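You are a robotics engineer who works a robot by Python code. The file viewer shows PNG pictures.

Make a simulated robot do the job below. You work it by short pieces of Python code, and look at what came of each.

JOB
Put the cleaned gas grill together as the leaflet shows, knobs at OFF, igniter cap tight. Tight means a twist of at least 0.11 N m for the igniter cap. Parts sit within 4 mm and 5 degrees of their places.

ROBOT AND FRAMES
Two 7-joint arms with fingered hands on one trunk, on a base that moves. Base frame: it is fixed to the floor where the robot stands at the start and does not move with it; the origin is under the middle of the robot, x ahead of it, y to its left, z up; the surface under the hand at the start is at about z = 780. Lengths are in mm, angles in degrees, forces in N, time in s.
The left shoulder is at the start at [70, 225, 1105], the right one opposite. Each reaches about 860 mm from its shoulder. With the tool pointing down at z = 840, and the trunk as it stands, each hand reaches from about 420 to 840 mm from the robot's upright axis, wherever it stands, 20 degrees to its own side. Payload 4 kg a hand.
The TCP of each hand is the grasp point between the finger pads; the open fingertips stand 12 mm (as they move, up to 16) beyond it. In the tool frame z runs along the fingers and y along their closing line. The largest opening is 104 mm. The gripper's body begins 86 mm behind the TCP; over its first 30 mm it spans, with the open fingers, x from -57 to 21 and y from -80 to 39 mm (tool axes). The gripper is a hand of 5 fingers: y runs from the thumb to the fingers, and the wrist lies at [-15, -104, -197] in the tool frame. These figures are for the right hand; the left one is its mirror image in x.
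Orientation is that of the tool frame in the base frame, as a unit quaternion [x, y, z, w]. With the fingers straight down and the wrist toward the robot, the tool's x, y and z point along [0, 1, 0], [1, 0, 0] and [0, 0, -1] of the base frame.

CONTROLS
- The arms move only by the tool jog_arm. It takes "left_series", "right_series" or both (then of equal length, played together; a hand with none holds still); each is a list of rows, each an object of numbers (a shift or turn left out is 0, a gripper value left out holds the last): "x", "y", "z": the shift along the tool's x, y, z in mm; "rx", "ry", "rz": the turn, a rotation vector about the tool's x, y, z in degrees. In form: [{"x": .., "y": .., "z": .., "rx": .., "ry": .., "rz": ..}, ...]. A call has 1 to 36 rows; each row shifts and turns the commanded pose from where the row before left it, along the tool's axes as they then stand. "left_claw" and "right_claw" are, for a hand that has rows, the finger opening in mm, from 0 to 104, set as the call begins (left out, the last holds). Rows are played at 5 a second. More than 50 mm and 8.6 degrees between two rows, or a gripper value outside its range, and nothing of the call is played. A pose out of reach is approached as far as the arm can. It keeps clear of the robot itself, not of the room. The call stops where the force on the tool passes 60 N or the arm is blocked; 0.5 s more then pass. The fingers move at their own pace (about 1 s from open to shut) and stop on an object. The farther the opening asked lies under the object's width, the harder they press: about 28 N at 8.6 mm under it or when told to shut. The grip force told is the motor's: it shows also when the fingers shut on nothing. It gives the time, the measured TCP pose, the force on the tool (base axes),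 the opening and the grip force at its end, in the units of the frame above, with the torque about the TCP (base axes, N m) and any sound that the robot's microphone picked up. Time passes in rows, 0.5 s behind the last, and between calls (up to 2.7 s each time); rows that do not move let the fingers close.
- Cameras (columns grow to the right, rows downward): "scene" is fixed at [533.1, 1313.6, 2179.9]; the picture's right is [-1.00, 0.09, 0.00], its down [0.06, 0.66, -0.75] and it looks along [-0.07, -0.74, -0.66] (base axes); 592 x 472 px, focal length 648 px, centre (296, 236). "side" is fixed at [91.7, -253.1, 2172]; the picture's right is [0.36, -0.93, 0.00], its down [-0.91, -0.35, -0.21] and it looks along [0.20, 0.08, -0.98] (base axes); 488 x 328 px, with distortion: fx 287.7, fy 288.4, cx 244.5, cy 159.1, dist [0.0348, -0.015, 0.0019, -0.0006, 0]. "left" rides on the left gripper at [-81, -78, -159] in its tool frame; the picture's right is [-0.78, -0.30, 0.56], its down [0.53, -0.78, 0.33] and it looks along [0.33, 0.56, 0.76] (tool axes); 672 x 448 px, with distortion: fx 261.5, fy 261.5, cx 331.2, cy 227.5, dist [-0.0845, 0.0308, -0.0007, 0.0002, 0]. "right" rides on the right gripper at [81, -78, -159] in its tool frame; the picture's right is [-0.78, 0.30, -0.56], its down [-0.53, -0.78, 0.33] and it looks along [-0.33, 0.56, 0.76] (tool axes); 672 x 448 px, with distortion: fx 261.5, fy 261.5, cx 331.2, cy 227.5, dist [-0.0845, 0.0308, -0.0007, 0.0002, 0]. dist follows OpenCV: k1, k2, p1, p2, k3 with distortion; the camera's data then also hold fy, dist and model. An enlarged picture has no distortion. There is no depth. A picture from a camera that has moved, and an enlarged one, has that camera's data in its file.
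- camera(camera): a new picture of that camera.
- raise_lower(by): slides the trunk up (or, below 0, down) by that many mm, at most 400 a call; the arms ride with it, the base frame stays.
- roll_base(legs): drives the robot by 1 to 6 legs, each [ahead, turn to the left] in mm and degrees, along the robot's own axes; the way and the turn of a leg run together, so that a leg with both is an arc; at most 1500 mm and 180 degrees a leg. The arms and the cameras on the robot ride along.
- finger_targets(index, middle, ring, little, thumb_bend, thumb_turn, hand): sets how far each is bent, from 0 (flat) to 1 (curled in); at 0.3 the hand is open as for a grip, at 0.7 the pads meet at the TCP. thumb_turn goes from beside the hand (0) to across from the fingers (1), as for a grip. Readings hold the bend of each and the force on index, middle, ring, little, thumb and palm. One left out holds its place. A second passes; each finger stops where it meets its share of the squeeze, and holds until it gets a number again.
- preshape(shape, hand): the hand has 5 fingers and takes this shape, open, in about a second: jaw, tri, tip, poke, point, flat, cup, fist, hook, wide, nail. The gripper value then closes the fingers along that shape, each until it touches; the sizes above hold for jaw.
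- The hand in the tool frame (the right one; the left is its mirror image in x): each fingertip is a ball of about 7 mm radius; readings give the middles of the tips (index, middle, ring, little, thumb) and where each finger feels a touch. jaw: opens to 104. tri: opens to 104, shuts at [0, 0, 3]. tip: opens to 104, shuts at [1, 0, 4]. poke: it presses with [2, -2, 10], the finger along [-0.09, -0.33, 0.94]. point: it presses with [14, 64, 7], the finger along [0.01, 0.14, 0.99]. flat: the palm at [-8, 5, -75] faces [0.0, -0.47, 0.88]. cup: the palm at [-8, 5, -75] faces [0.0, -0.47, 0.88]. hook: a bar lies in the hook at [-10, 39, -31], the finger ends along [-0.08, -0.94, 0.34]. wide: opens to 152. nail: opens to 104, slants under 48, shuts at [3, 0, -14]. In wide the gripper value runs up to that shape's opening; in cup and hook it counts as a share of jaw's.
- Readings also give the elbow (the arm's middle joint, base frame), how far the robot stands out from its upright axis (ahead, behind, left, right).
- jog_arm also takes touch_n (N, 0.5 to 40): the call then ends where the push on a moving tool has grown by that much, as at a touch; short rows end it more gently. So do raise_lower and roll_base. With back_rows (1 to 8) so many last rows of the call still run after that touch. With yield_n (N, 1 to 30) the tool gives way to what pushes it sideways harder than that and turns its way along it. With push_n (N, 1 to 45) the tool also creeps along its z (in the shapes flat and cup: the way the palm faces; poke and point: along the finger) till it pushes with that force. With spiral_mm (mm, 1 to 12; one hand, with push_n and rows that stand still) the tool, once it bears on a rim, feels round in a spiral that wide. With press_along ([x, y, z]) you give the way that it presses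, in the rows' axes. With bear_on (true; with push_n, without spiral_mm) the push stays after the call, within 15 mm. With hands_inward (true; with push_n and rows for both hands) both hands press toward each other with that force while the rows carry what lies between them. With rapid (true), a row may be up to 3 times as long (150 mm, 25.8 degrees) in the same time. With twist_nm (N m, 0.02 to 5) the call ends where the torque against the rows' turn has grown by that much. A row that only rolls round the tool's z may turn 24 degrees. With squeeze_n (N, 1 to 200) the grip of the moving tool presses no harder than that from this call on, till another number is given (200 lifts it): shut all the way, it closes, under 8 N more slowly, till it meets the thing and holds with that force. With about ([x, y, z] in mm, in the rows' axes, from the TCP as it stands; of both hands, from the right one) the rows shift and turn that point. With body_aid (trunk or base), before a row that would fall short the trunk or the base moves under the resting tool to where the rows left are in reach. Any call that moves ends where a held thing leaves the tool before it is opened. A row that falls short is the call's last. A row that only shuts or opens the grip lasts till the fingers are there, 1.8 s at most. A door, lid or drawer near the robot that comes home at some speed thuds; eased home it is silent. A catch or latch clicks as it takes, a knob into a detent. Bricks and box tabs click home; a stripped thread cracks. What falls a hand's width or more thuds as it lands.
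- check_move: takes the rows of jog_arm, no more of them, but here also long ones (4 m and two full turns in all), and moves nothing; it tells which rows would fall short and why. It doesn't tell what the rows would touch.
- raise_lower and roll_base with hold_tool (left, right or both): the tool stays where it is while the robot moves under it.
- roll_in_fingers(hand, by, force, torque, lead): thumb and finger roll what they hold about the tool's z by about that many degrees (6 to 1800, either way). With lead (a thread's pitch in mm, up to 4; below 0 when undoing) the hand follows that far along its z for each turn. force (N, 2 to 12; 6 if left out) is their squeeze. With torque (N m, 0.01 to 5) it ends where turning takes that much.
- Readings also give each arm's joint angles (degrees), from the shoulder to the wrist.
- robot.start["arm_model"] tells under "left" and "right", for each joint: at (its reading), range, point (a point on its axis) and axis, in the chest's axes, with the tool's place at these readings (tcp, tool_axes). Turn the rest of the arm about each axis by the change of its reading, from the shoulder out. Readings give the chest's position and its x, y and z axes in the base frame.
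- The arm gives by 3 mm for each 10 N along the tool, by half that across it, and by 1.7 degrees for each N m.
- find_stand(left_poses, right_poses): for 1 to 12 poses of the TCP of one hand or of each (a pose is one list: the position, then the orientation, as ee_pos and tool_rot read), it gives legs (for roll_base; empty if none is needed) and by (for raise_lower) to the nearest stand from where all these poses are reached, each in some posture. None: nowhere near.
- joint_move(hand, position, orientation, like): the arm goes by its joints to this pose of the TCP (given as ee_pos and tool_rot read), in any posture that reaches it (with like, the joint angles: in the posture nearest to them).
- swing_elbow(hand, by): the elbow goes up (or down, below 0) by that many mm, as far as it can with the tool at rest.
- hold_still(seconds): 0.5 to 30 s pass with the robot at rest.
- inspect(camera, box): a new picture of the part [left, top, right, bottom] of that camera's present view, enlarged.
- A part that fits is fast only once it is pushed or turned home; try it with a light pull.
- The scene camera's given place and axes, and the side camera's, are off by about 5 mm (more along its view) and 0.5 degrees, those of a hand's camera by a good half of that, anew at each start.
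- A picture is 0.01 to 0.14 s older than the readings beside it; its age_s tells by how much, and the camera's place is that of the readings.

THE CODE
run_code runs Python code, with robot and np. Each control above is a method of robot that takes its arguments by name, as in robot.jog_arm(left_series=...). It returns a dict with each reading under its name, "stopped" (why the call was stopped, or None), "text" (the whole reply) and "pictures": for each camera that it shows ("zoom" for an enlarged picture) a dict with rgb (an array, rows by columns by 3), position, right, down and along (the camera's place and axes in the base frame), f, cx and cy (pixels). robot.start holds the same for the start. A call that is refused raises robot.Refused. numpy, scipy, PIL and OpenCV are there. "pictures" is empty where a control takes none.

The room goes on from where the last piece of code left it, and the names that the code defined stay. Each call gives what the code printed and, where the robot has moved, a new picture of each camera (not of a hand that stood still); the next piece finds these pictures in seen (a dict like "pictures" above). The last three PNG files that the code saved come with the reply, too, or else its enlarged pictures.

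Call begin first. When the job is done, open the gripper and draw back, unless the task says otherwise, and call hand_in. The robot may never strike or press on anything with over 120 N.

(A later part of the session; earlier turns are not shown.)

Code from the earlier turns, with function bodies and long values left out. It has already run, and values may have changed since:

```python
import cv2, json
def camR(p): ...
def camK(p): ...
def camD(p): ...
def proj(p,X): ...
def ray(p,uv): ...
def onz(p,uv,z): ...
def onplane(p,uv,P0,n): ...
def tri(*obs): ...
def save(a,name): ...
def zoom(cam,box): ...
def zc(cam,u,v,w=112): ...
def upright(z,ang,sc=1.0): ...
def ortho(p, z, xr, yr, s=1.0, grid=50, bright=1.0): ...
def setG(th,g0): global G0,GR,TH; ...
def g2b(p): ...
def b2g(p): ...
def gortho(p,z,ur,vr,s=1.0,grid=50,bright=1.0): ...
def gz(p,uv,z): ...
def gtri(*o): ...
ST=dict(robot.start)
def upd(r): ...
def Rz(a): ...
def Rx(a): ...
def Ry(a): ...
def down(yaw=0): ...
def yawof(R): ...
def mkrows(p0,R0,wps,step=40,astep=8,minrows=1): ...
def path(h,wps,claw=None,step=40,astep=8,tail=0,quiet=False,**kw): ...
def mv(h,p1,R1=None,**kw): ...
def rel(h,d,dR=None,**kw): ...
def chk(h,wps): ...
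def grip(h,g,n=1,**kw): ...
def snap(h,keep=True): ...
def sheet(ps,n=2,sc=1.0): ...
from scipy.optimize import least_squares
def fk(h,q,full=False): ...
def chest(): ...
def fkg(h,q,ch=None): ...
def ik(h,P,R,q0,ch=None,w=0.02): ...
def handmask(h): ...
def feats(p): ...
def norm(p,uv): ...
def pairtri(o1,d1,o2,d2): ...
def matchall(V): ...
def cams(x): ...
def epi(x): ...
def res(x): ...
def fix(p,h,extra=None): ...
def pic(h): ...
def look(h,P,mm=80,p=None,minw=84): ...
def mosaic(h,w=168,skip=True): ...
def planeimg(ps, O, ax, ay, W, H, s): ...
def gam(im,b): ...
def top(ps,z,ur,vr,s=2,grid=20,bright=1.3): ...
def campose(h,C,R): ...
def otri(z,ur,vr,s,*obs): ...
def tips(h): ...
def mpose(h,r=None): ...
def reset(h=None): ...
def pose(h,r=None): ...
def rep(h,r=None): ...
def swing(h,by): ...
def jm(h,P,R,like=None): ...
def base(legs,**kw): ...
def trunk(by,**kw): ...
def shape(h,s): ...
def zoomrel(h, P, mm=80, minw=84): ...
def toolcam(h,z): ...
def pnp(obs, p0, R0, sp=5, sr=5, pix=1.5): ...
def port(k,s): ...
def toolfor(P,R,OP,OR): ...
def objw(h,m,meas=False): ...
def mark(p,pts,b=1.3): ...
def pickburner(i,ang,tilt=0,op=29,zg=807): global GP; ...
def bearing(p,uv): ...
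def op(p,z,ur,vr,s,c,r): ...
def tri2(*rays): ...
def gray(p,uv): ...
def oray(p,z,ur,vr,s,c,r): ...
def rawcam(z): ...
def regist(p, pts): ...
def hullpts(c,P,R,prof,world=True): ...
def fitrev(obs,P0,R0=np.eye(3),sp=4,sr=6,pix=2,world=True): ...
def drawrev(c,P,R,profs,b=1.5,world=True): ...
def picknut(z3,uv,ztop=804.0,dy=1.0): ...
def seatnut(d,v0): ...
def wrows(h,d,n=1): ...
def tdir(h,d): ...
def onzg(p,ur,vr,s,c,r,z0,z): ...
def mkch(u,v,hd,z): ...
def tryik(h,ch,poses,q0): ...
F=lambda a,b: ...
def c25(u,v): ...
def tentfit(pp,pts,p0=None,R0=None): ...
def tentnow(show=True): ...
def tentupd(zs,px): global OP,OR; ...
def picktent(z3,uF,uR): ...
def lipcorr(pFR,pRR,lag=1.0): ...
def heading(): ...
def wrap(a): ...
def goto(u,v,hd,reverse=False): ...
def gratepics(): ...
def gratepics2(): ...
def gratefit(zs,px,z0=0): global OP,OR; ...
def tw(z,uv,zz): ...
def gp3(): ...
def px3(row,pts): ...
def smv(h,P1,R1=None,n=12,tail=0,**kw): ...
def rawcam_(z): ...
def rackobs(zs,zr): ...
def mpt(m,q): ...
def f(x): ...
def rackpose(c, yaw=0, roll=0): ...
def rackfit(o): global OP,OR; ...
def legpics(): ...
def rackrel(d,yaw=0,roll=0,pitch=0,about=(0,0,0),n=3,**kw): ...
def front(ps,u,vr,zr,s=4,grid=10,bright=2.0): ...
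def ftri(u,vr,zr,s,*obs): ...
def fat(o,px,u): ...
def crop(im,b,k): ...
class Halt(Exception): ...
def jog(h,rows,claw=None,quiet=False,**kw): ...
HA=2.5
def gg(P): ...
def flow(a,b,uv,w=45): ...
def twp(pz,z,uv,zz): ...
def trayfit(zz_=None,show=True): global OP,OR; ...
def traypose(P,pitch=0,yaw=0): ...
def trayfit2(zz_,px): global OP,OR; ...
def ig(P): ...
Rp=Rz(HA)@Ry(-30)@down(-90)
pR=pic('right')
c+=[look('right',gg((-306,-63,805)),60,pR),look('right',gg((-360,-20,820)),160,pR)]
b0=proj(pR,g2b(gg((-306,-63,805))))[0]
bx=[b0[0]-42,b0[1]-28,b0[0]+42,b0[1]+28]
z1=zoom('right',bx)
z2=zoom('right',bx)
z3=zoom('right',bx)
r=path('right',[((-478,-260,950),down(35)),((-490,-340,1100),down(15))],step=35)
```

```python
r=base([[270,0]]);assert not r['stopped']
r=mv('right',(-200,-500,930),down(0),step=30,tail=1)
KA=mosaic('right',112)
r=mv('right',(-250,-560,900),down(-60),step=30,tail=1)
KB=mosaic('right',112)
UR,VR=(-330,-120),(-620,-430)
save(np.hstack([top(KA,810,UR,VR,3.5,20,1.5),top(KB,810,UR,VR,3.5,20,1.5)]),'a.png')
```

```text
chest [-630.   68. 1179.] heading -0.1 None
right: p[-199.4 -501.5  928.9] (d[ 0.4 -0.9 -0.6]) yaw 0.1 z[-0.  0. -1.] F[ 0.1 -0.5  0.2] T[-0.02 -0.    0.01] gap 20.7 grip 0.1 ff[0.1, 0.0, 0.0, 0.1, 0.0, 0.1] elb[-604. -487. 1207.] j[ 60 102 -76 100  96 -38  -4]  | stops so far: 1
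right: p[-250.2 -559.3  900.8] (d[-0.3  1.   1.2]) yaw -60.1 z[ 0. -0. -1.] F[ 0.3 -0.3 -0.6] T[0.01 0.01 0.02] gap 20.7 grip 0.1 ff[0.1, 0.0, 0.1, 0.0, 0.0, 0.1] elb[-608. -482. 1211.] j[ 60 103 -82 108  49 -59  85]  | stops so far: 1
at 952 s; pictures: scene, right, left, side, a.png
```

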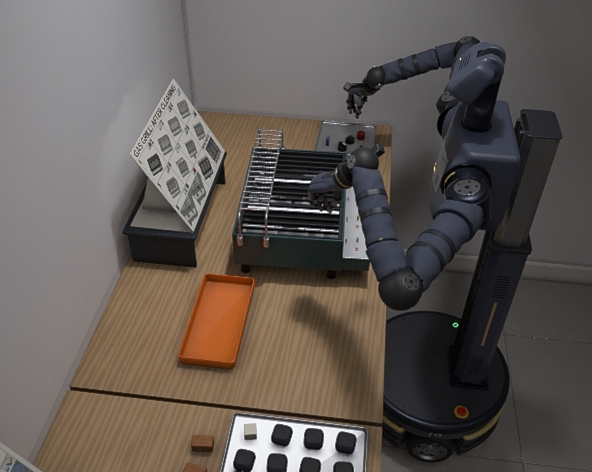

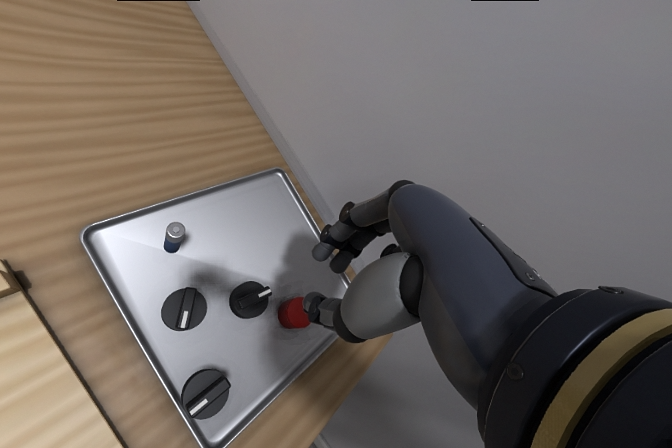

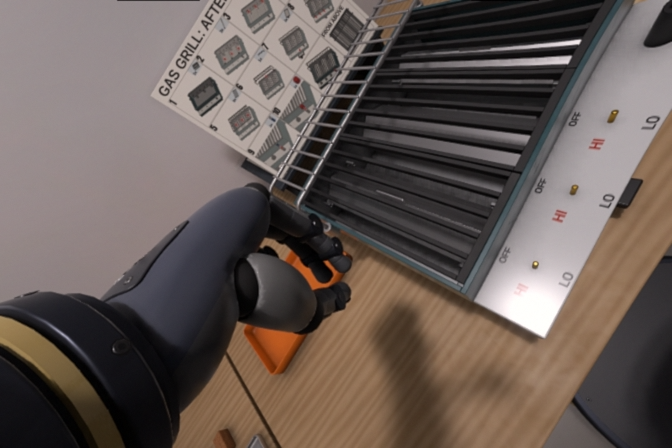

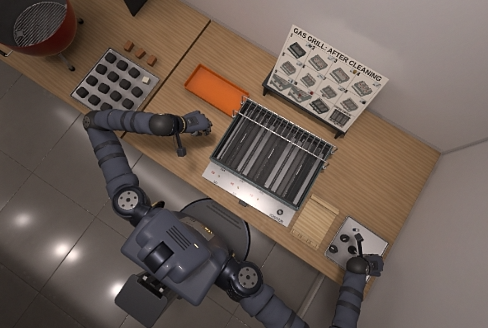

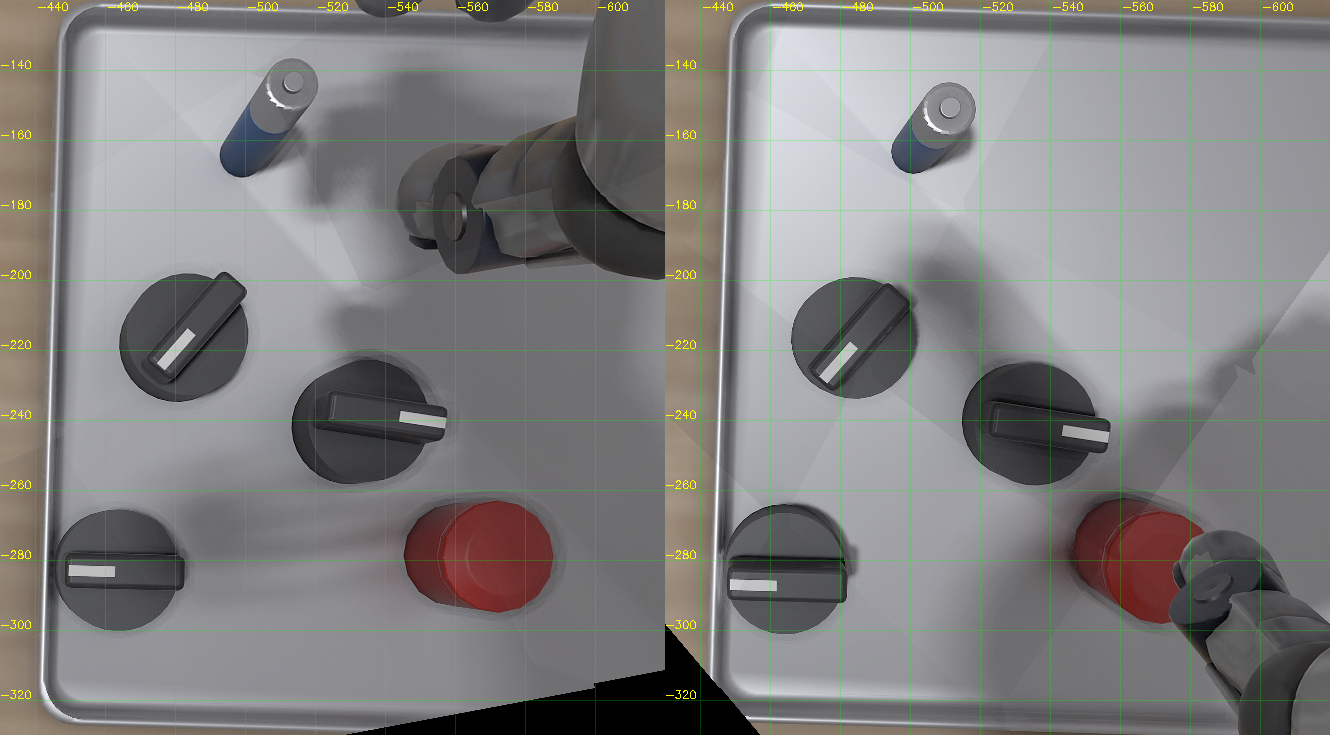

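```python
r=mv('right',(-320,-380,890),down(-50),step=30,tail=1)
pK=pic('right')
KC=[look('right',P,62,pK) for P in[(-284,-464,800),(-217,-484,800),(-241,-536,800),(-280,-566,800),(-160,-503,810)]]
save(gam(sheet(KC[:4]),1.7),'a.png');save(gam(KC[4]['rgb'],1.5),'b.png')
print(b2g(pK['position']))
```

```text
right: p[-320.6 -380.2  890.6] (d[-0.7 -0.2  0.7]) yaw -50.0 z[ 0.  0. -1.] F[ 0.9 -0.6  0. ] T[-0.02 -0.    0.  ] gap 20.7 grip 0.1 ff[0.0, 0.1, 0.1, 0.0, 0.0, 0.0] elb[-621. -480. 1224.] j[ 58 106 -88 144  32 -71 106]  | stops so far: 1
[-309.47 -272.55 1051.23]
at 954 s; pictures: scene, right, side, a.png, b.png
```

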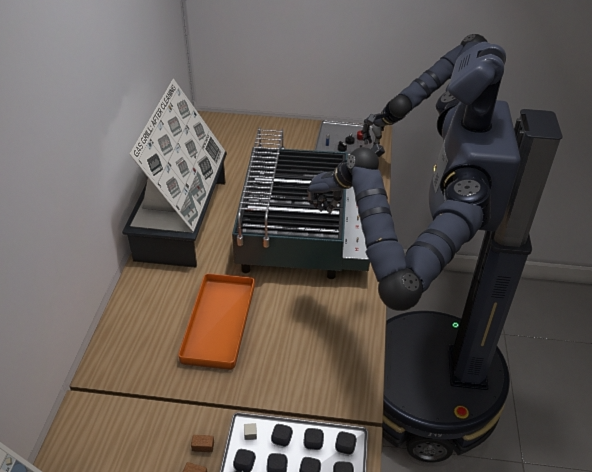

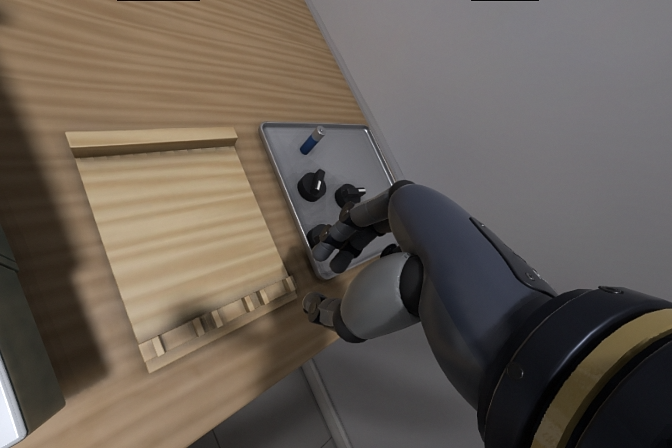

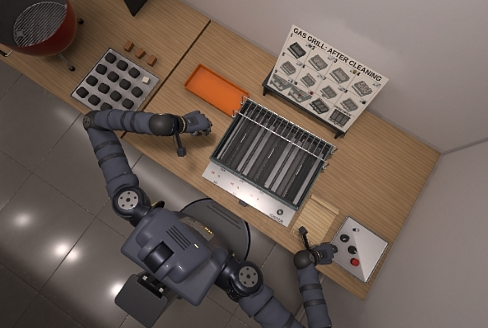

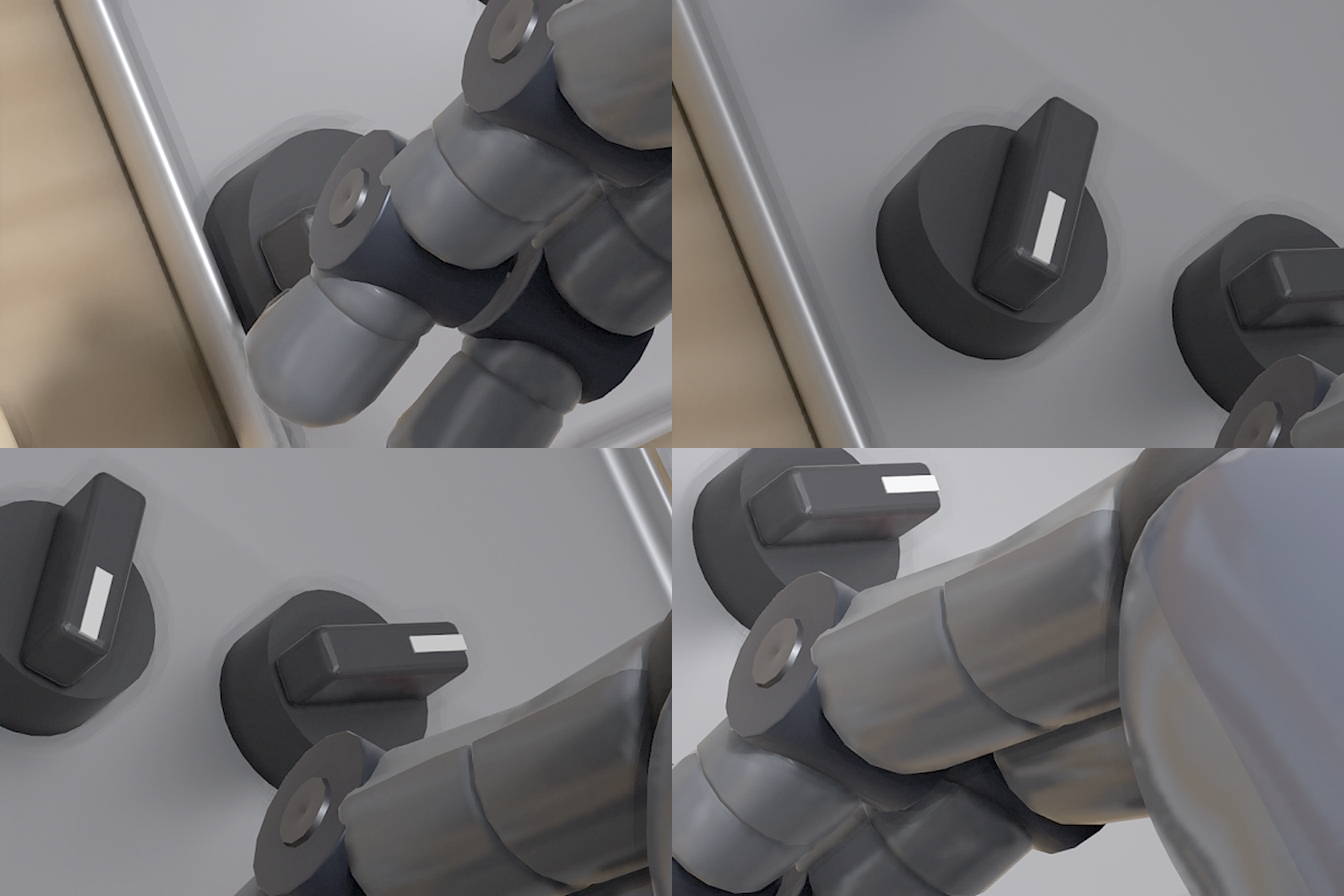

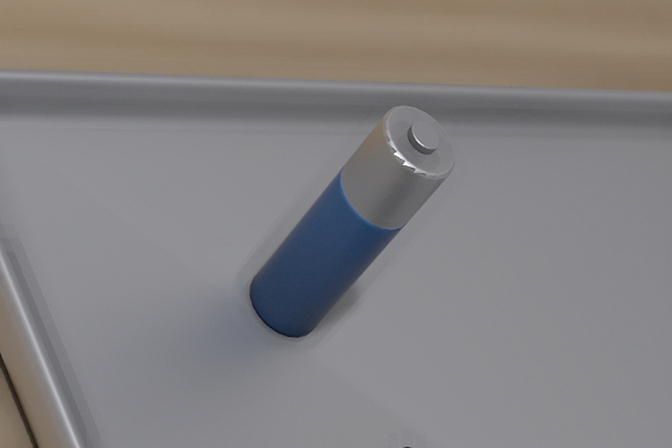

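```python
def tri3(obs):
    A=np.zeros((3,3));b=np.zeros(3);rs=[]
    for o,d in obs:
        d=d/np.linalg.norm(d);M=np.eye(3)-np.outer(d,d);A+=M;b+=M@o;rs.append((o,M))
    X=np.linalg.solve(A,b);return X.round(1),[round(float(np.linalg.norm(M@(X-o))),1) for o,M in rs]
def orr(p,px,z=810,ur=UR,vr=VR,s=3.5):
    o=b2g(p[0]['position']);return o,np.array([ur[1]-px[1]/s,vr[1]-px[0]/s,z])-o
def prr(p,px):
    o,d=ray(p,px);return b2g(o),GR.T@d
for nm,a,b,ci,c_ in [('k2 in',(191,331),(188,345),1,(385,194)),('k2 out',(161,367),(158,380),1,(369,261)),('k3 in',(400,416),(398,431),2,(412,196)),('k3 out',(446,422),(444,437),2,(464,194)),('nub',(293,82),(285,107),4,(425,136))]:
    print(nm,tri3([orr(KA,a),orr(KB,b),prr(KC[ci],c_)]))
print('k1',tri3([orr(KA,(115,571)),orr(KB,(112,585))]),tri3([orr(KA,(68,570)),orr(KB,(65,585))]))
# fit disc of k2: top circle and bottom circle in the oblique view
def circfit(c,pts,z,r0,P0,free_z=False):
    def f(x):
        h=hullpts(c,np.array([x[0],x[1],z]),np.eye(3),[(0,x[2])]);return [cv2.pointPolygonTest(h,(float(a),float(b)),True) for a,b in pts]
    def jac(x): return np.stack([(np.array(f(x+e))-f(x-e))/0.1 for e in np.eye(3)*0.05],1)
    s=least_squares(f,np.array([P0[0],P0[1],r0]),jac=jac);return s.x.round(2),np.sqrt(np.mean(s.fun**2)).round(1)
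topc=[(918-672,195),(935-672,153),(985-672,125),(1108-672,248),(1090-672,298),(1040-672,322),(985-672,308),(935-672,255)]
botc=[(877-672,235),(886-672,280),(930-672,338),(990-672,359),(1030-672,352)]
for z in(794,797,800): print(z,circfit(KC[1],topc,z,18,(-217,-484)))
for z in(782,784,786): print(z,circfit(KC[1],botc,z,18,(-217,-484)))
```

```text
k2 in (array([-217.7, -483.2,  815. ]), [2.0, 1.0, 1.1])
k2 out (array([-227.6, -474.9,  814.4]), [2.0, 0.9, 1.1])
k3 in (array([-241.4, -542.1,  814.1]), [2.1, 1.3, 0.9])
k3 out (array([-243.2, -555.3,  813.8]), [2.2, 1.3, 1.0])
nub (array([-156.8, -505.8,  834.3]), [2.0, 0.6, 1.4])
k1 (array([-282.8, -461. ,  826. ]), [0.5, 0.5]) (array([-282.5, -448.3,  826.8]), [0.6, 0.6])
794 (array([-214.54, -490.16,   18.05]), np.float64(2.1))
797 (array([-215.65, -487.63,   17.84]), np.float64(2.1))
800 (array([-216.75, -485.09,   17.63]), np.float64(2.1))
782 (array([-215.69, -487.71,   17.85]), np.float64(0.8))
784 (array([-216.38, -486.11,   17.72]), np.float64(0.8))
786 (array([-217.08, -484.51,   17.59]), np.float64(0.8))
at 954 s; pictures: none, as the robot has not moved
```

```python
def Rk(yaw,lean): return Rz(yaw)@Rx(-lean)@down(0)
print(Rk(90,15)[:,2],Rk(90,15)[:,0])
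Rl=down(-75);Pl=campose('left',(-500,335,1010),Rl);print(Pl)
WLo=[((-380,300,1080),down(-60)),(Pl,Rl)]
chk('left',WLo);tryik('left',None,WLo,ST['left_joint angles'])
q=ST['right_joint angles']
for nm,W in [('stems',[((-300,-380,1020),down(0)),(gg((-303,-51,1020)),Rk(92.5,15)),(gg((-303,-51,915)),Rk(92.5,15)),(gg((-303,150,915)),Rk(92.5,15))]),
             ('k2',[((-216,-485,900),down(-90)),((-216,-485,870),Rk(-130,15)),((-216,-485,811),Rk(-130,15))]),
             ('k1',[((-284,-465,900),down(-90)),((-284,-465,870),Rk(-181,15)),((-284,-465,811),Rk(-181,15))]),
             ('k3',[((-241,-539,900),down(-10)),((-241,-539,811),Rk(-8,15))])]:
    print(nm);chk('right',W)
```

```text
[ 0.26 -0.   -0.97] [-0.97  0.   -0.26]
[-401.57  280.62  851.  ]
left hand would fall short: row 1, 2 (row 1: joint 4 at its end (1 is at the shoulder); short by 79.0 mm and 12.0 degrees; the last pose is in reach with the trunk moved by 50.0 mm; with body_aid the robot looks for a place from which the rows are in reach)
left fingertips at the last pose, as now bent (base frame): [[145.0, 67.0, 846.0], [163.0, 68.0, 846.0], [179.0, 85.0, 905.0], [189.0, 87.0, 912.0], [153.0, 87.0, 847.0]]
(-380, 300, 1080)  [ 83. 101. -56. 144. 128. -71. -15.] err 24.4 elb [-603.  618. 1198.]
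[-401.57  280.62  851.  ]  [ 44.  94. -86. 144.  81. -30. -35.] err 11.6 elb [-559.  622. 1184.]
stems
right hand would fall short: row 2, 3, 4 (row 2: joint 4 at its end (1 is at the shoulder); short by 206.0 mm and 59.0 degrees; another posture of the arm reaches the last pose; with body_aid the robot looks for a place from which the rows are in reach)
right fingertips at the last pose, as now bent (base frame): [[220.0, -59.0, 909.0], [237.0, -61.0, 914.0], [233.0, -86.0, 976.0], [241.0, -90.0, 984.0], [222.0, -96.0, 912.0]]
k2
every row is in reach
right fingertips at the last pose, as now bent (base frame): [[164.0, -727.0, 806.0], [154.0, -714.0, 810.0], [174.0, -698.0, 872.0], [170.0, -690.0, 881.0], [188.0, -698.0, 809.0]]
k1
every row is in reach
right fingertips at the last pose, as now bent (base frame): [[92.0, -680.0, 806.0], [96.0, -663.0, 810.0], [121.0, -668.0, 873.0], [125.0, -660.0, 881.0], [130.0, -680.0, 809.0]]
k3
every row is in reach
right fingertips at the last pose, as now bent (base frame): [[158.0, -757.0, 806.0], [152.0, -773.0, 810.0], [128.0, -764.0, 873.0], [123.0, -772.0, 881.0], [120.0, -752.0, 809.0]]
at 954 s; pictures: scene, side
```

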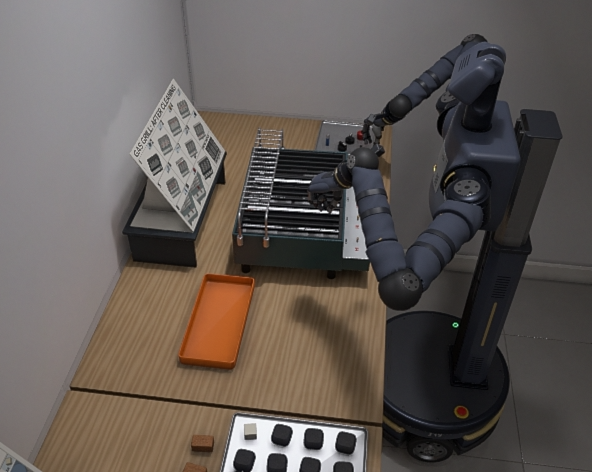

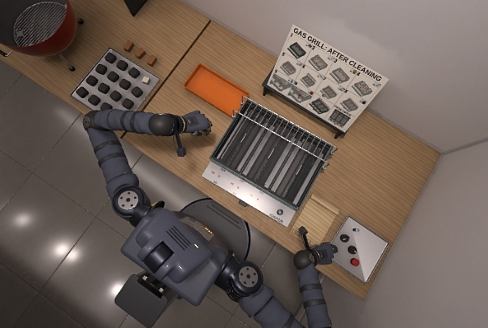

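```python
r=trunk(110);r=base([[-65,0]]);rep('right');rep('left')
chk('left',WLo)
def chkall():
  for nm,W in [('stems',[((-280,-380,1020),down(20)),(gg((-290,-200,1020)),Rk(70,10)),(gg((-303,-51,1000)),Rk(92.5,15)),(gg((-303,-51,915)),Rk(92.5,15)),(gg((-303,150,915)),Rk(92.5,15))]),
             ('k2',[((-216,-485,900),down(-90)),((-216,-485,870),Rk(-130,15)),((-216,-485,811),Rk(-130,15))]),
             ('k1',[((-284,-465,900),down(-90)),((-284,-465,870),Rk(-181,15)),((-284,-465,811),Rk(-181,15))]),
             ('k3',[((-241,-539,900),down(-10)),((-241,-539,811),Rk(-8,15))])]:
    print(nm);chk('right',W)
chkall()
```

```text
chest [-629.   67. 1289.] None
chest [-693.   67. 1290.] heading -0.1 None
right: p[-385.1 -380.4 1001.2] (d[0. 0. 0.]) yaw -50.1 z[-0.    0.01 -1.  ] F[ 0.5 -0.8 -0.5] T[-0.02 -0.04 -0.01] gap 20.7 grip 0.0 ff[0.0, 0.0, 0.0, 0.0, 0.1, 0.1] elb[-690. -480. 1331.] j[ 58 107 -88 144  32 -72 106]  | stops so far: 1
left: p[-276.1  257.1 1213.3] (d[0. 0. 0.]) yaw -30.2 z[ 0.  0. -1.] F[ 0.4 -0.4 -0.2] T[-0.05 -0.01  0.01] gap 4.8 grip 0.1 ff[0.1, 0.1, 0.0, 0.0, 0.0, 0.0] elb[-467.  579. 1270.] j[ 78  64 -48 133  84 -87  37]  | stops so far: 1
left hand would fall short: row 1 (row 1: joint 4 at its end (1 is at the shoulder); short by 33.0 mm and 5.0 degrees; another posture of the arm reaches the last pose; with body_aid the robot looks for a place from which the rows are in reach)
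left fingertips at the last pose, as now bent (base frame): [[144.0, 68.0, 847.0], [162.0, 69.0, 847.0], [177.0, 86.0, 906.0], [188.0, 87.0, 913.0], [152.0, 87.0, 848.0]]
stems
every row is in reach
right fingertips at the last pose, as now bent (base frame): [[218.0, -58.0, 908.0], [235.0, -61.0, 913.0], [231.0, -86.0, 975.0], [240.0, -89.0, 984.0], [220.0, -96.0, 912.0]]
k2
every row is in reach
right fingertips at the last pose, as now bent (base frame): [[164.0, -727.0, 805.0], [153.0, -713.0, 810.0], [173.0, -698.0, 872.0], [169.0, -689.0, 880.0], [188.0, -698.0, 808.0]]
k1
every row is in reach
right fingertips at the last pose, as now bent (base frame): [[92.0, -679.0, 805.0], [96.0, -663.0, 809.0], [120.0, -668.0, 872.0], [124.0, -660.0, 880.0], [130.0, -680.0, 808.0]]
k3
every row is in reach
right fingertips at the last pose, as now bent (base frame): [[157.0, -756.0, 805.0], [151.0, -773.0, 810.0], [127.0, -764.0, 872.0], [122.0, -772.0, 880.0], [119.0, -752.0, 808.0]]
at 958 s; pictures: scene, right, left, side
```

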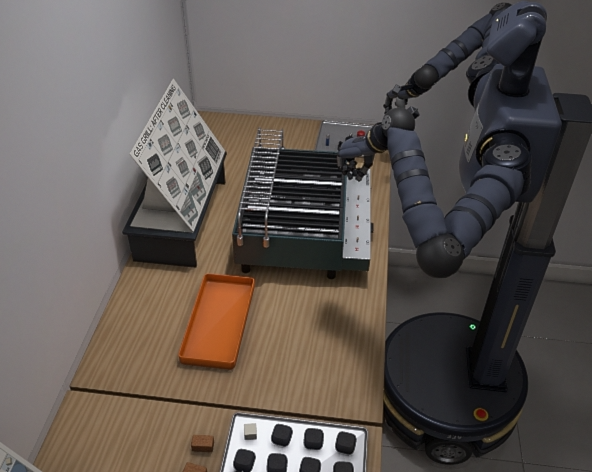

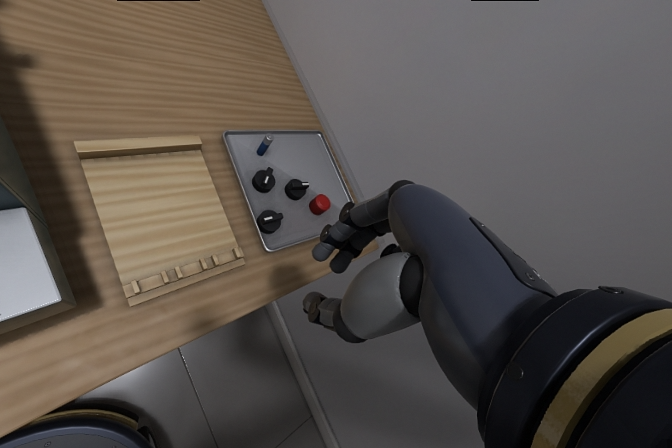

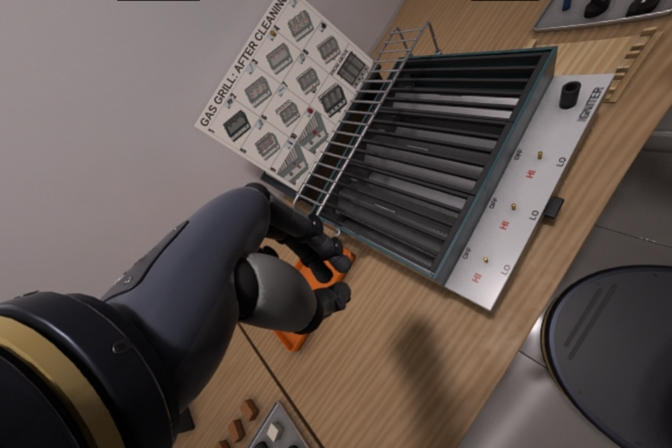

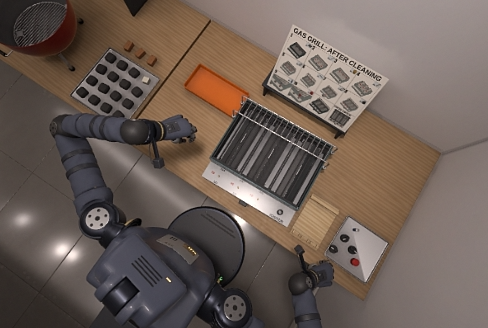

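```python
WLo=[((-290,340,1100),down(-60)),((-340,345,920),Rl),(Pl,Rl)]
r=chk('left',WLo);assert 'every row' in r['text']
r=path('left',WLo,step=35)
r=path('right',[((-280,-380,1020),down(20)),(gg((-290,-200,1020)),Rk(70,10)),(gg((-303,50,1000)),Rk(92.5,14))],step=35)
r=mv('right',gg((-303,50,945)),Rk(92.5,14),step=10,touch_n=3,tail=1)
pL=pic('left');pR=pic('right')
c=[look('left',gg((-280,50,950)),170,pL),look('right',gg((-295,50,920)),130,pR),zoom('scene',[320,160,400,224])]
save(gam(sheet(c),1.6),'a.png')
```

```text
every row is in reach
left fingertips at the last pose, as now bent (base frame): [[144.0, 68.0, 847.0], [162.0, 69.0, 847.0], [178.0, 86.0, 906.0], [189.0, 87.0, 913.0], [152.0, 87.0, 848.0]]
left: p[-403.7  280.1  851.4] (d[-0.7 -0.2  0.1]) yaw -75.1 z[ 0.  0. -1.] F[ 1.  -0.1 -0.5] T[ 0.01 -0.03 -0.02] gap 4.8 grip 0.0 ff[0.1, 0.1, 0.0, 0.0, 0.1, 0.0] elb[-573.  608. 1201.] j[ 27  76 -75 125  70 -29 -33]  | stops so far: 1
right: p[-297.3   44.9 1000.9] (d[-0.4  0.2  0.2]) yaw 92.3 z[ 0.24  0.01 -0.97] F[ 0.6 -0.9 -0.2] T[-0.02 -0.    0.  ] gap 20.7 grip 0.1 ff[0.0, 0.0, 0.0, 0.0, 0.0, 0.0] elb[-401. -357. 1146.] j[ 57  40 -72 126  64 -62 -17]  | stops so far: 1
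right: p[-296.4   44.1  944.5] (d[-0.8  0.  -0.6]) yaw 92.6 z[ 0.24  0.01 -0.97] F[-0.6  0.5 -0.5] T[ 0.   -0.02  0.  ] gap 20.7 grip 0.0 ff[0.0, 0.0, 0.0, 0.1, 0.0, 0.0] elb[-419. -358. 1126.] j[ 51  40 -75 122  58 -55 -22]  | stops so far: 1
at 969 s; pictures: scene, right, left, side, a.png
```

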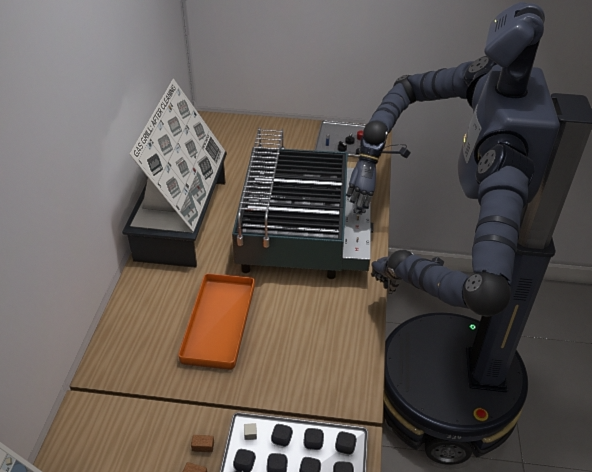

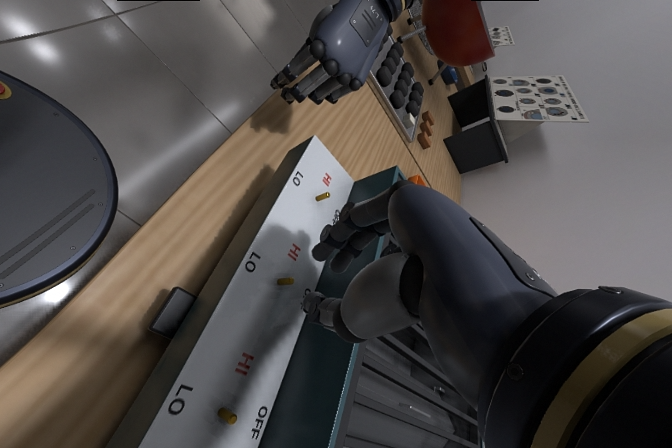

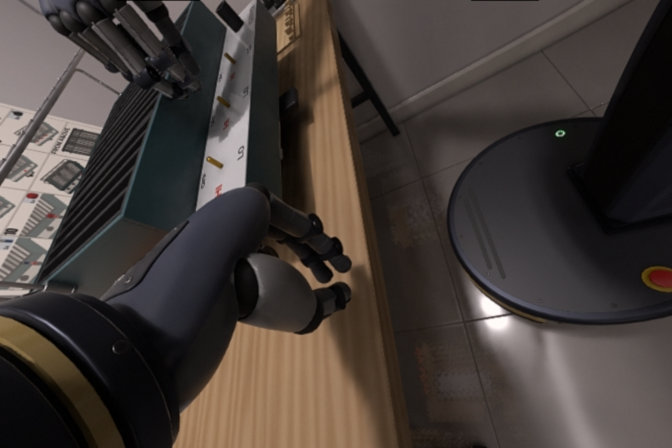

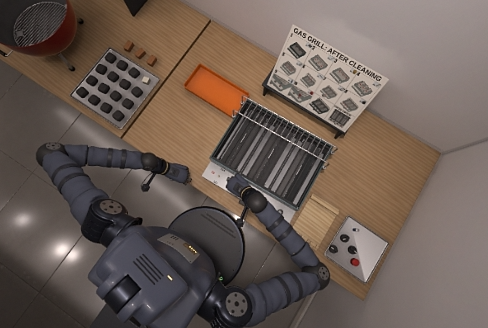

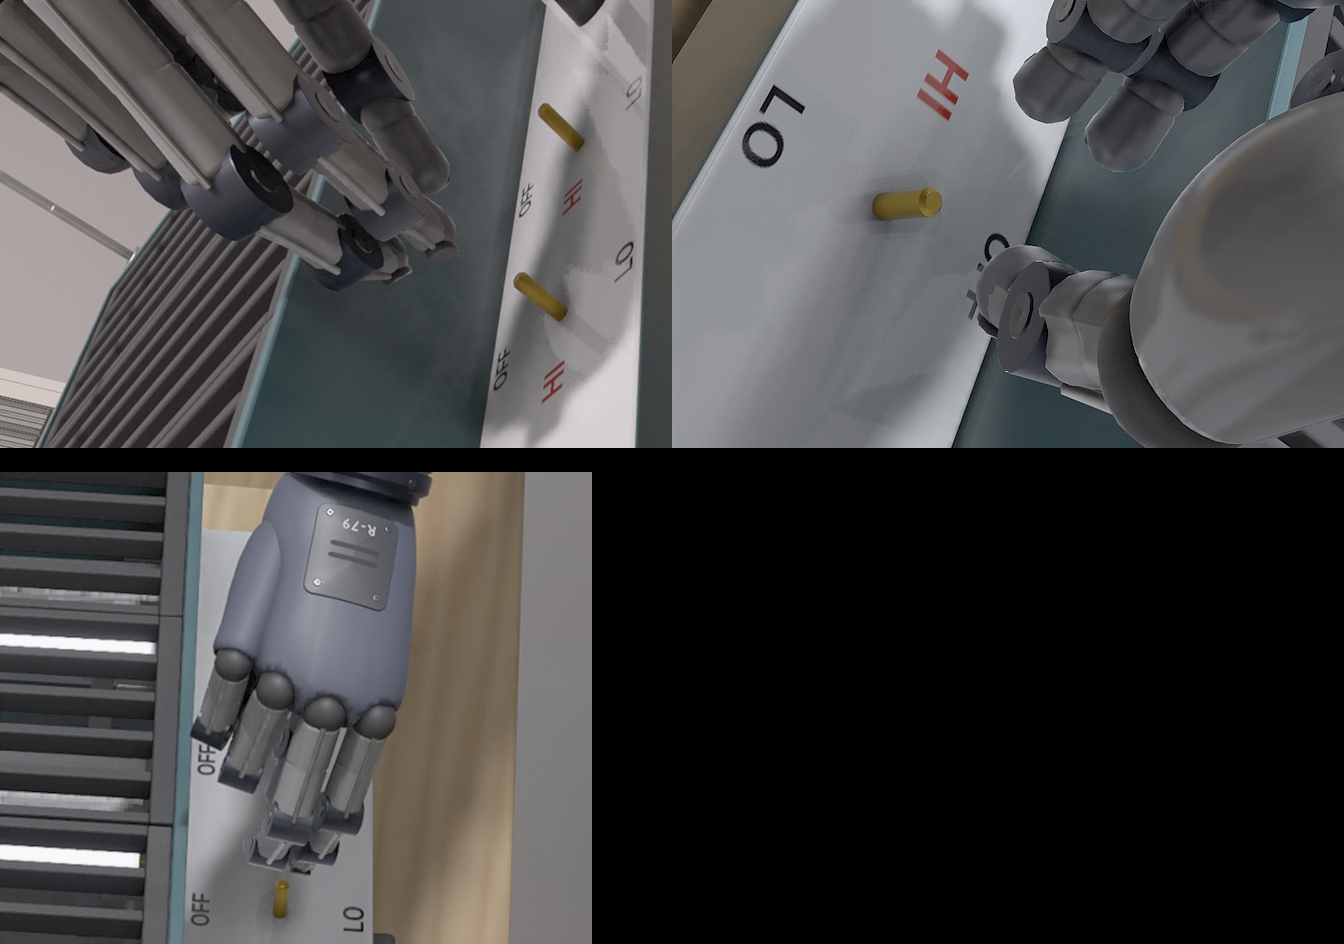

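```python
sc=regist(c[2],[(gg((-303,50,906)),(283,885-472))])
for nm,a,b in(('little',(98,150),(211,732-472)),('ring',(160,188),(240,778-472))):
    X,e=tri3([prr(c[0],a),prr(sc,b)]);p,R=pose('right');print(nm,ig(X).round(1),e,'tool',(R.T@(X-p)).round(1))
SL=[look('left',gg((-303,v_,900)),40,pL) for v_ in(150,50,-51)];SR=[look('right',gg((-303,v_,900)),40,pR) for v_ in(150,50,-51)]
save(gam(sheet([SL[0],SR[0],SL[1],SR[1],SL[2],SR[2]]),1.3),'a.png')
```

```text
cam shift [-4.2  3.9 -4.7] spread [0. 0. 0.]
little [-268.6   69.8  999.3] [0.2, 0.2] tool [-47.4  19.8 -44.6]
ring [-281.    83.6  987.7] [0.2, 0.2] tool [-32.6  33.6 -36.3]
at 969 s; pictures: a.png
```

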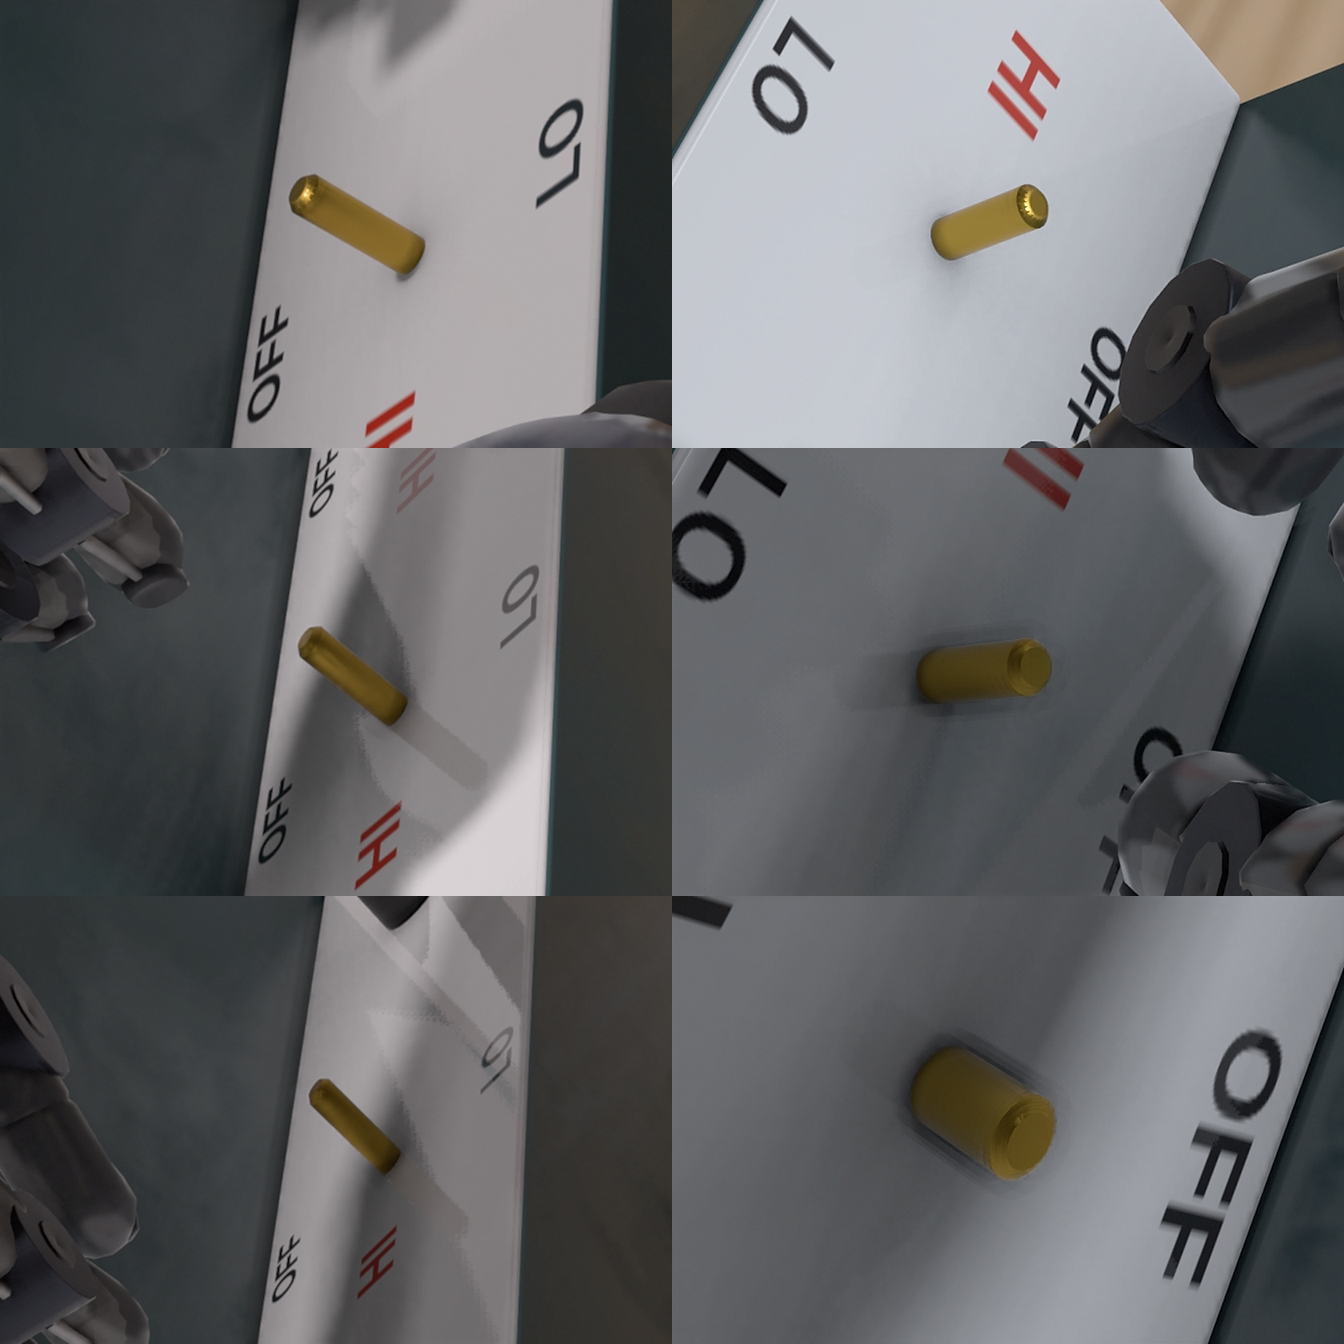

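```python
STEM=[]
for i,(a,b,a2,b2) in enumerate([((301,190),(363,205),(410,258),(276,238)),((309,192),(359,220),(395,261),(268,229)),((320,194),(358,244),(389,263),(273,192))]):
    X,e=tri3([prr(SL[i],a),prr(SR[i],b)]);X2,e2=tri3([prr(SL[i],a2),prr(SR[i],b2)]);STEM.append(X);print(X,ig(X).round(1),e,'base',ig(X2).round(1),e2)
LEAN=10
def topark():
    return path('right',[(pose('right')[0]*[1,1,0]+[0,0,1000],None),(gg((-290,-200,1020)),Rk(70,10)),((-280,-380,1000),down(20))],step=40)
r=topark()
K3=np.array([-241,-539,0]);y3=-97.8+90
r=mv('right',K3+[0,0,850],Rk(y3,LEAN),claw=34,step=30,tail=2);tips('right')
pR=pic('right');kz=look('right',K3+[0,0,808],70,pR);save(gam(kz['rgb'],1.6),'a.png')
```

```text
[-302.4  143.4  907.3] [-305.3  149.6  907.3] [0.7, 0.7] base [-305.1  150.   890.8] [0.7, 0.7]
[-297.7   43.3  906.8] [-305.    49.4  906.8] [0.6, 0.6] base [-305.    49.4  890.8] [0.6, 0.6]
[-293.1  -56.9  906.6] [-304.8  -51.   906.6] [0.2, 0.2] base [-304.8  -51.1  890.9] [0.5, 0.5]
right: p[-279.5 -381.2  998.4] (d[ 0.2 -0.4 -0.5]) yaw 19.9 z[-0.    0.01 -1.  ] F[-0.3  0.8 -0.2] T[-0.01 -0.01 -0.02] gap 20.7 grip 0.0 ff[0.0, 0.1, 0.0, 0.0, 0.0, 0.0] elb[-647. -490. 1322.] j[ 44 101 -68 114  94 -29  -9]  | stops so far: 1
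right: p[-239.5 -539.3  850.1] (d[ 1.2 -0.2  0. ]) yaw -7.6 z[-0.02 -0.17 -0.98] F[-0.2  0.2 -0.2] T[-0.03 -0.01  0.01] gap 31.0 grip 0.1 ff[0.0, 0.0, 0.0, 0.0, 0.0, 0.0] elb[-581. -482. 1237.] j[ 35  82 -72  82  48 -20  37]  | stops so far: 1
tips tool [[9.1, 25.1, 4.4], [-8.7, 23.8, 4.7], [-24.8, -6.9, -56.7], [-36.0, -9.4, -62.1], [0.2, -24.8, 3.1]]
tips world [[-213.5, -534.5, 844.2], [-217.1, -551.7, 847.0], [-248.3, -552.7, 910.2], [-252.2, -562.4, 917.5], [-264.1, -536.3, 846.9]]
at 976 s; pictures: scene, right, side, a.png
```

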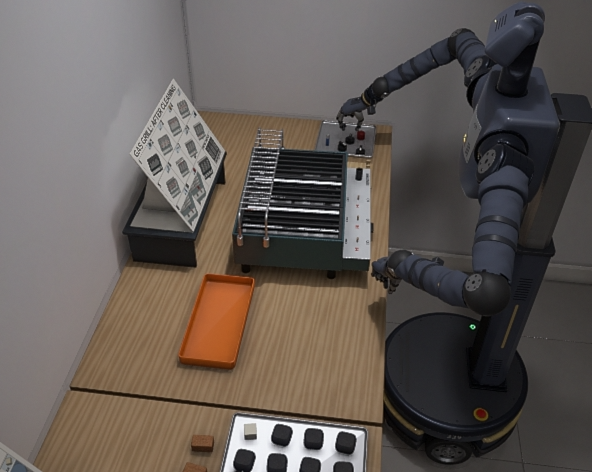

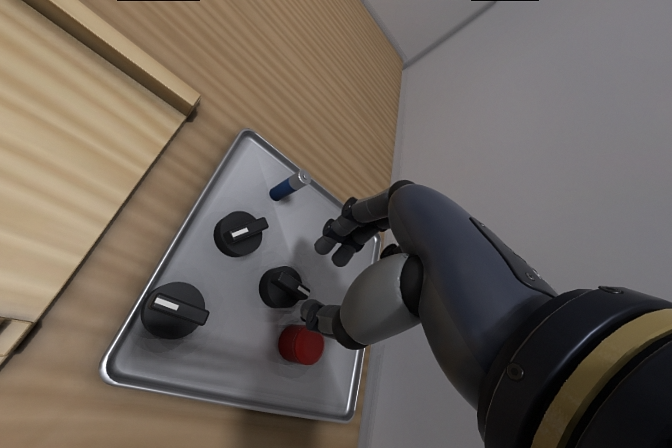

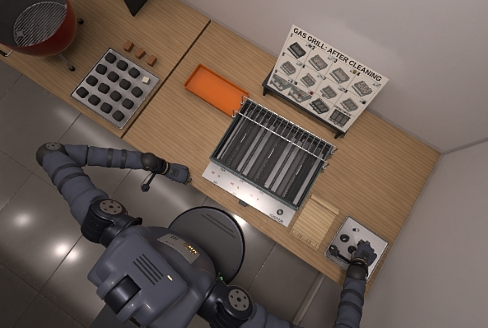

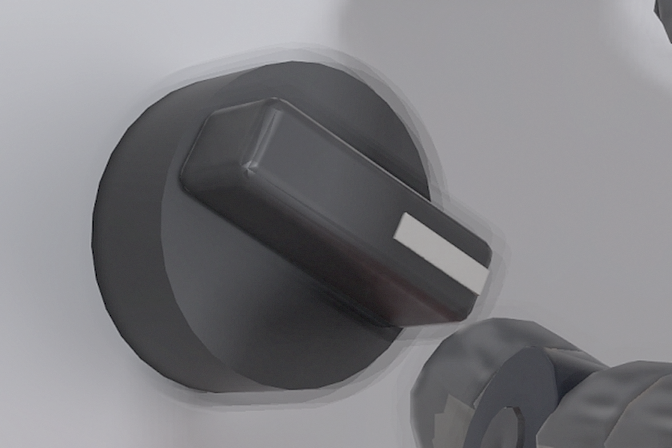

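```python
def cproj(c,X,world): return proj(c,g2b(X) if world else X)
def knobres(c,P,R,D,ob,world=True):
    r,hd,hm,x0,x1,w=D;o=[]
    if ob.get('sil'):
        h=hullpts(c,P,R,[(0,r),(hd,r)],world);o+=[cv2.pointPolygonTest(h,(float(a),float(b)),True) for a,b in ob['sil']]
    if ob.get('top'):
        h=hullpts(c,P,R,[(hd,r)],world);o+=[cv2.pointPolygonTest(h,(float(a),float(b)),True) for a,b in ob['top']]
    for k_,m in(('iL',(x0,w,hm)),('iR',(x0,-w,hm)),('oL',(x1,w,hm)),('oR',(x1,-w,hm))):
        if k_ in ob: o+=list(cproj(c,P+R@np.array(m),world)[0]-ob[k_])
    return np.array(o)
obA=dict(sil=[(92,235),(100,180),(125,133),(160,96),(97,278),(115,322),(147,362),(182,386),(290,61),(345,70),(392,105),(420,150),(430,198),(290,389),(345,378),(385,348)],top=[(161,225),(166,175),(168,275),(190,325),(230,368)],iL=(404,212),iR=(394,238),oL=(488,270),oR=(478,295))
obB=dict(sil=[(205,235),(214,280),(258,338),(318,359),(358,352),(313,125),(436,248),(420,296),(225,182)],top=[(246,195),(263,153),(368,322),(313,308),(263,255)],iL=(393,197),iR=(377,191),oL=(378,264),oR=(361,258))
def f(x):
    return np.r_[knobres(kz,np.array([x[0],x[1],784]),Rz(x[2]),x[6:],obA),knobres(KC[1],np.array([x[3],x[4],784]),Rz(x[5]),x[6:],obB)]
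def njac(f,h=0.03): return lambda x: np.stack([(f(x+e)-f(x-e))/(2*h) for e in np.eye(len(x))*h],1)
s=least_squares(f,np.array([-241,-539,-98,-216,-486,140,17.7,14.5,30,3.2,16.3,1.5]),jac=njac(f))
print(s.x.round(2),np.sqrt(np.mean(s.fun**2)).round(2),np.sqrt(np.diag(np.linalg.inv(s.jac.T@s.jac))).round(2))
KD=s.x[6:].copy();print(mpose('right')[0]-pose('right')[0])
```

```text
[-239.87 -539.41  -99.14 -216.13 -486.28  139.52   18.     14.85   29.14    2.96   16.      1.5 ] 1.42 [0.04 0.06 0.34 0.07 0.1  0.48 0.03 0.11 0.12 0.08 0.09 0.05]
[ 1.15 -0.21  0.04]
at 976 s; pictures: none, as the robot has not moved
```

```python
def pickknob(C,mark,yawoff=90):
    y=mark+yawoff;R=Rk(y,LEAN);P=np.array([C[0],C[1],812.3])+R@[0.7,0,0]
    r=mv('right',P+[0,0,22],R,claw=24,step=10,tail=2)
    r=mv('right',P,R,step=3,touch_n=2.5)
    r=grip('right',0,n=6,squeeze_n=8)
    r=grip('right',0,n=2,squeeze_n=13);tips('right')
    return r
BXK=[268,225,380,300]
r=pickknob((-240.5,-539.4),-99)
k0=zoom('right',BXK)
if 5<r['right_finger_gap']<14:
    r=rel('right',(0,0,40),step=6,tail=2)
k1=zoom('right',BXK);save(gam(sheet([k0,k1]),1.8),'a.png')
```

```text
right: p[-240.  -538.6  834.4] (d[0.6 0.3 0.4]) yaw -9.0 z[-0.03 -0.17 -0.98] F[-0.2  0.4  0.4] T[ 0.01  0.   -0.01] gap 23.1 grip 0.0 ff[0.1, 0.0, 0.0, 0.0, 0.0, 0.1] elb[-580. -482. 1226.] j[ 33  80 -72  80  43 -20  43]  | stops so far: 1
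right: p[-240.2 -538.3  812.2] (d[0.5 1.  0.2]) yaw -9.0 z[-0.03 -0.17 -0.98] F[-0.1  0.4  0.1] T[-0.    0.01  0.01] gap 23.3 grip 0.0 ff[0.0, 0.0, 0.1, 0.0, 0.0, 0.1] elb[-574. -478. 1211.] j[ 31  77 -71  77  41 -18  45]  | stops so far: 1
right: p[-240.  -538.2  812.4] (d[0.7 0.4 0.3]) yaw -9.0 z[-0.03 -0.17 -0.98] F[-0.7 -0.4  0.9] T[0.   0.   0.01] gap 4.3 grip 7.6 ff[4.6, 3.8, 0.1, 0.1, 8.5, 0.0] elb[-574. -478. 1211.] j[ 31  77 -71  77  41 -18  45]  | stops so far: 1
right: p[-239.8 -538.1  812.4] (d[0.5 0.3 0. ]) yaw -9.0 z[-0.03 -0.17 -0.98] F[-0.5 -0.4  0.5] T[ 0.03 -0.   -0.01] gap 4.2 grip 13.3 ff[7.2, 5.9, 0.0, 0.1, 13.1, 0.0] elb[-574. -478. 1211.] j[ 31  77 -71  77  41 -18  45]  | stops so far: 1
tips tool [[9.3, 9.1, 4.1], [-9.1, 11.3, 4.0], [-25.2, -4.6, -65.6], [-36.7, -5.2, -71.2], [-0.1, -10.3, 3.2]]
tips world [[-229.5, -531.2, 806.7], [-230.2, -549.4, 810.0], [-246.6, -550.5, 881.4], [-248.8, -560.7, 888.9], [-250.1, -537.1, 809.2]]
at 982 s; pictures: scene, right, side, a.png
```

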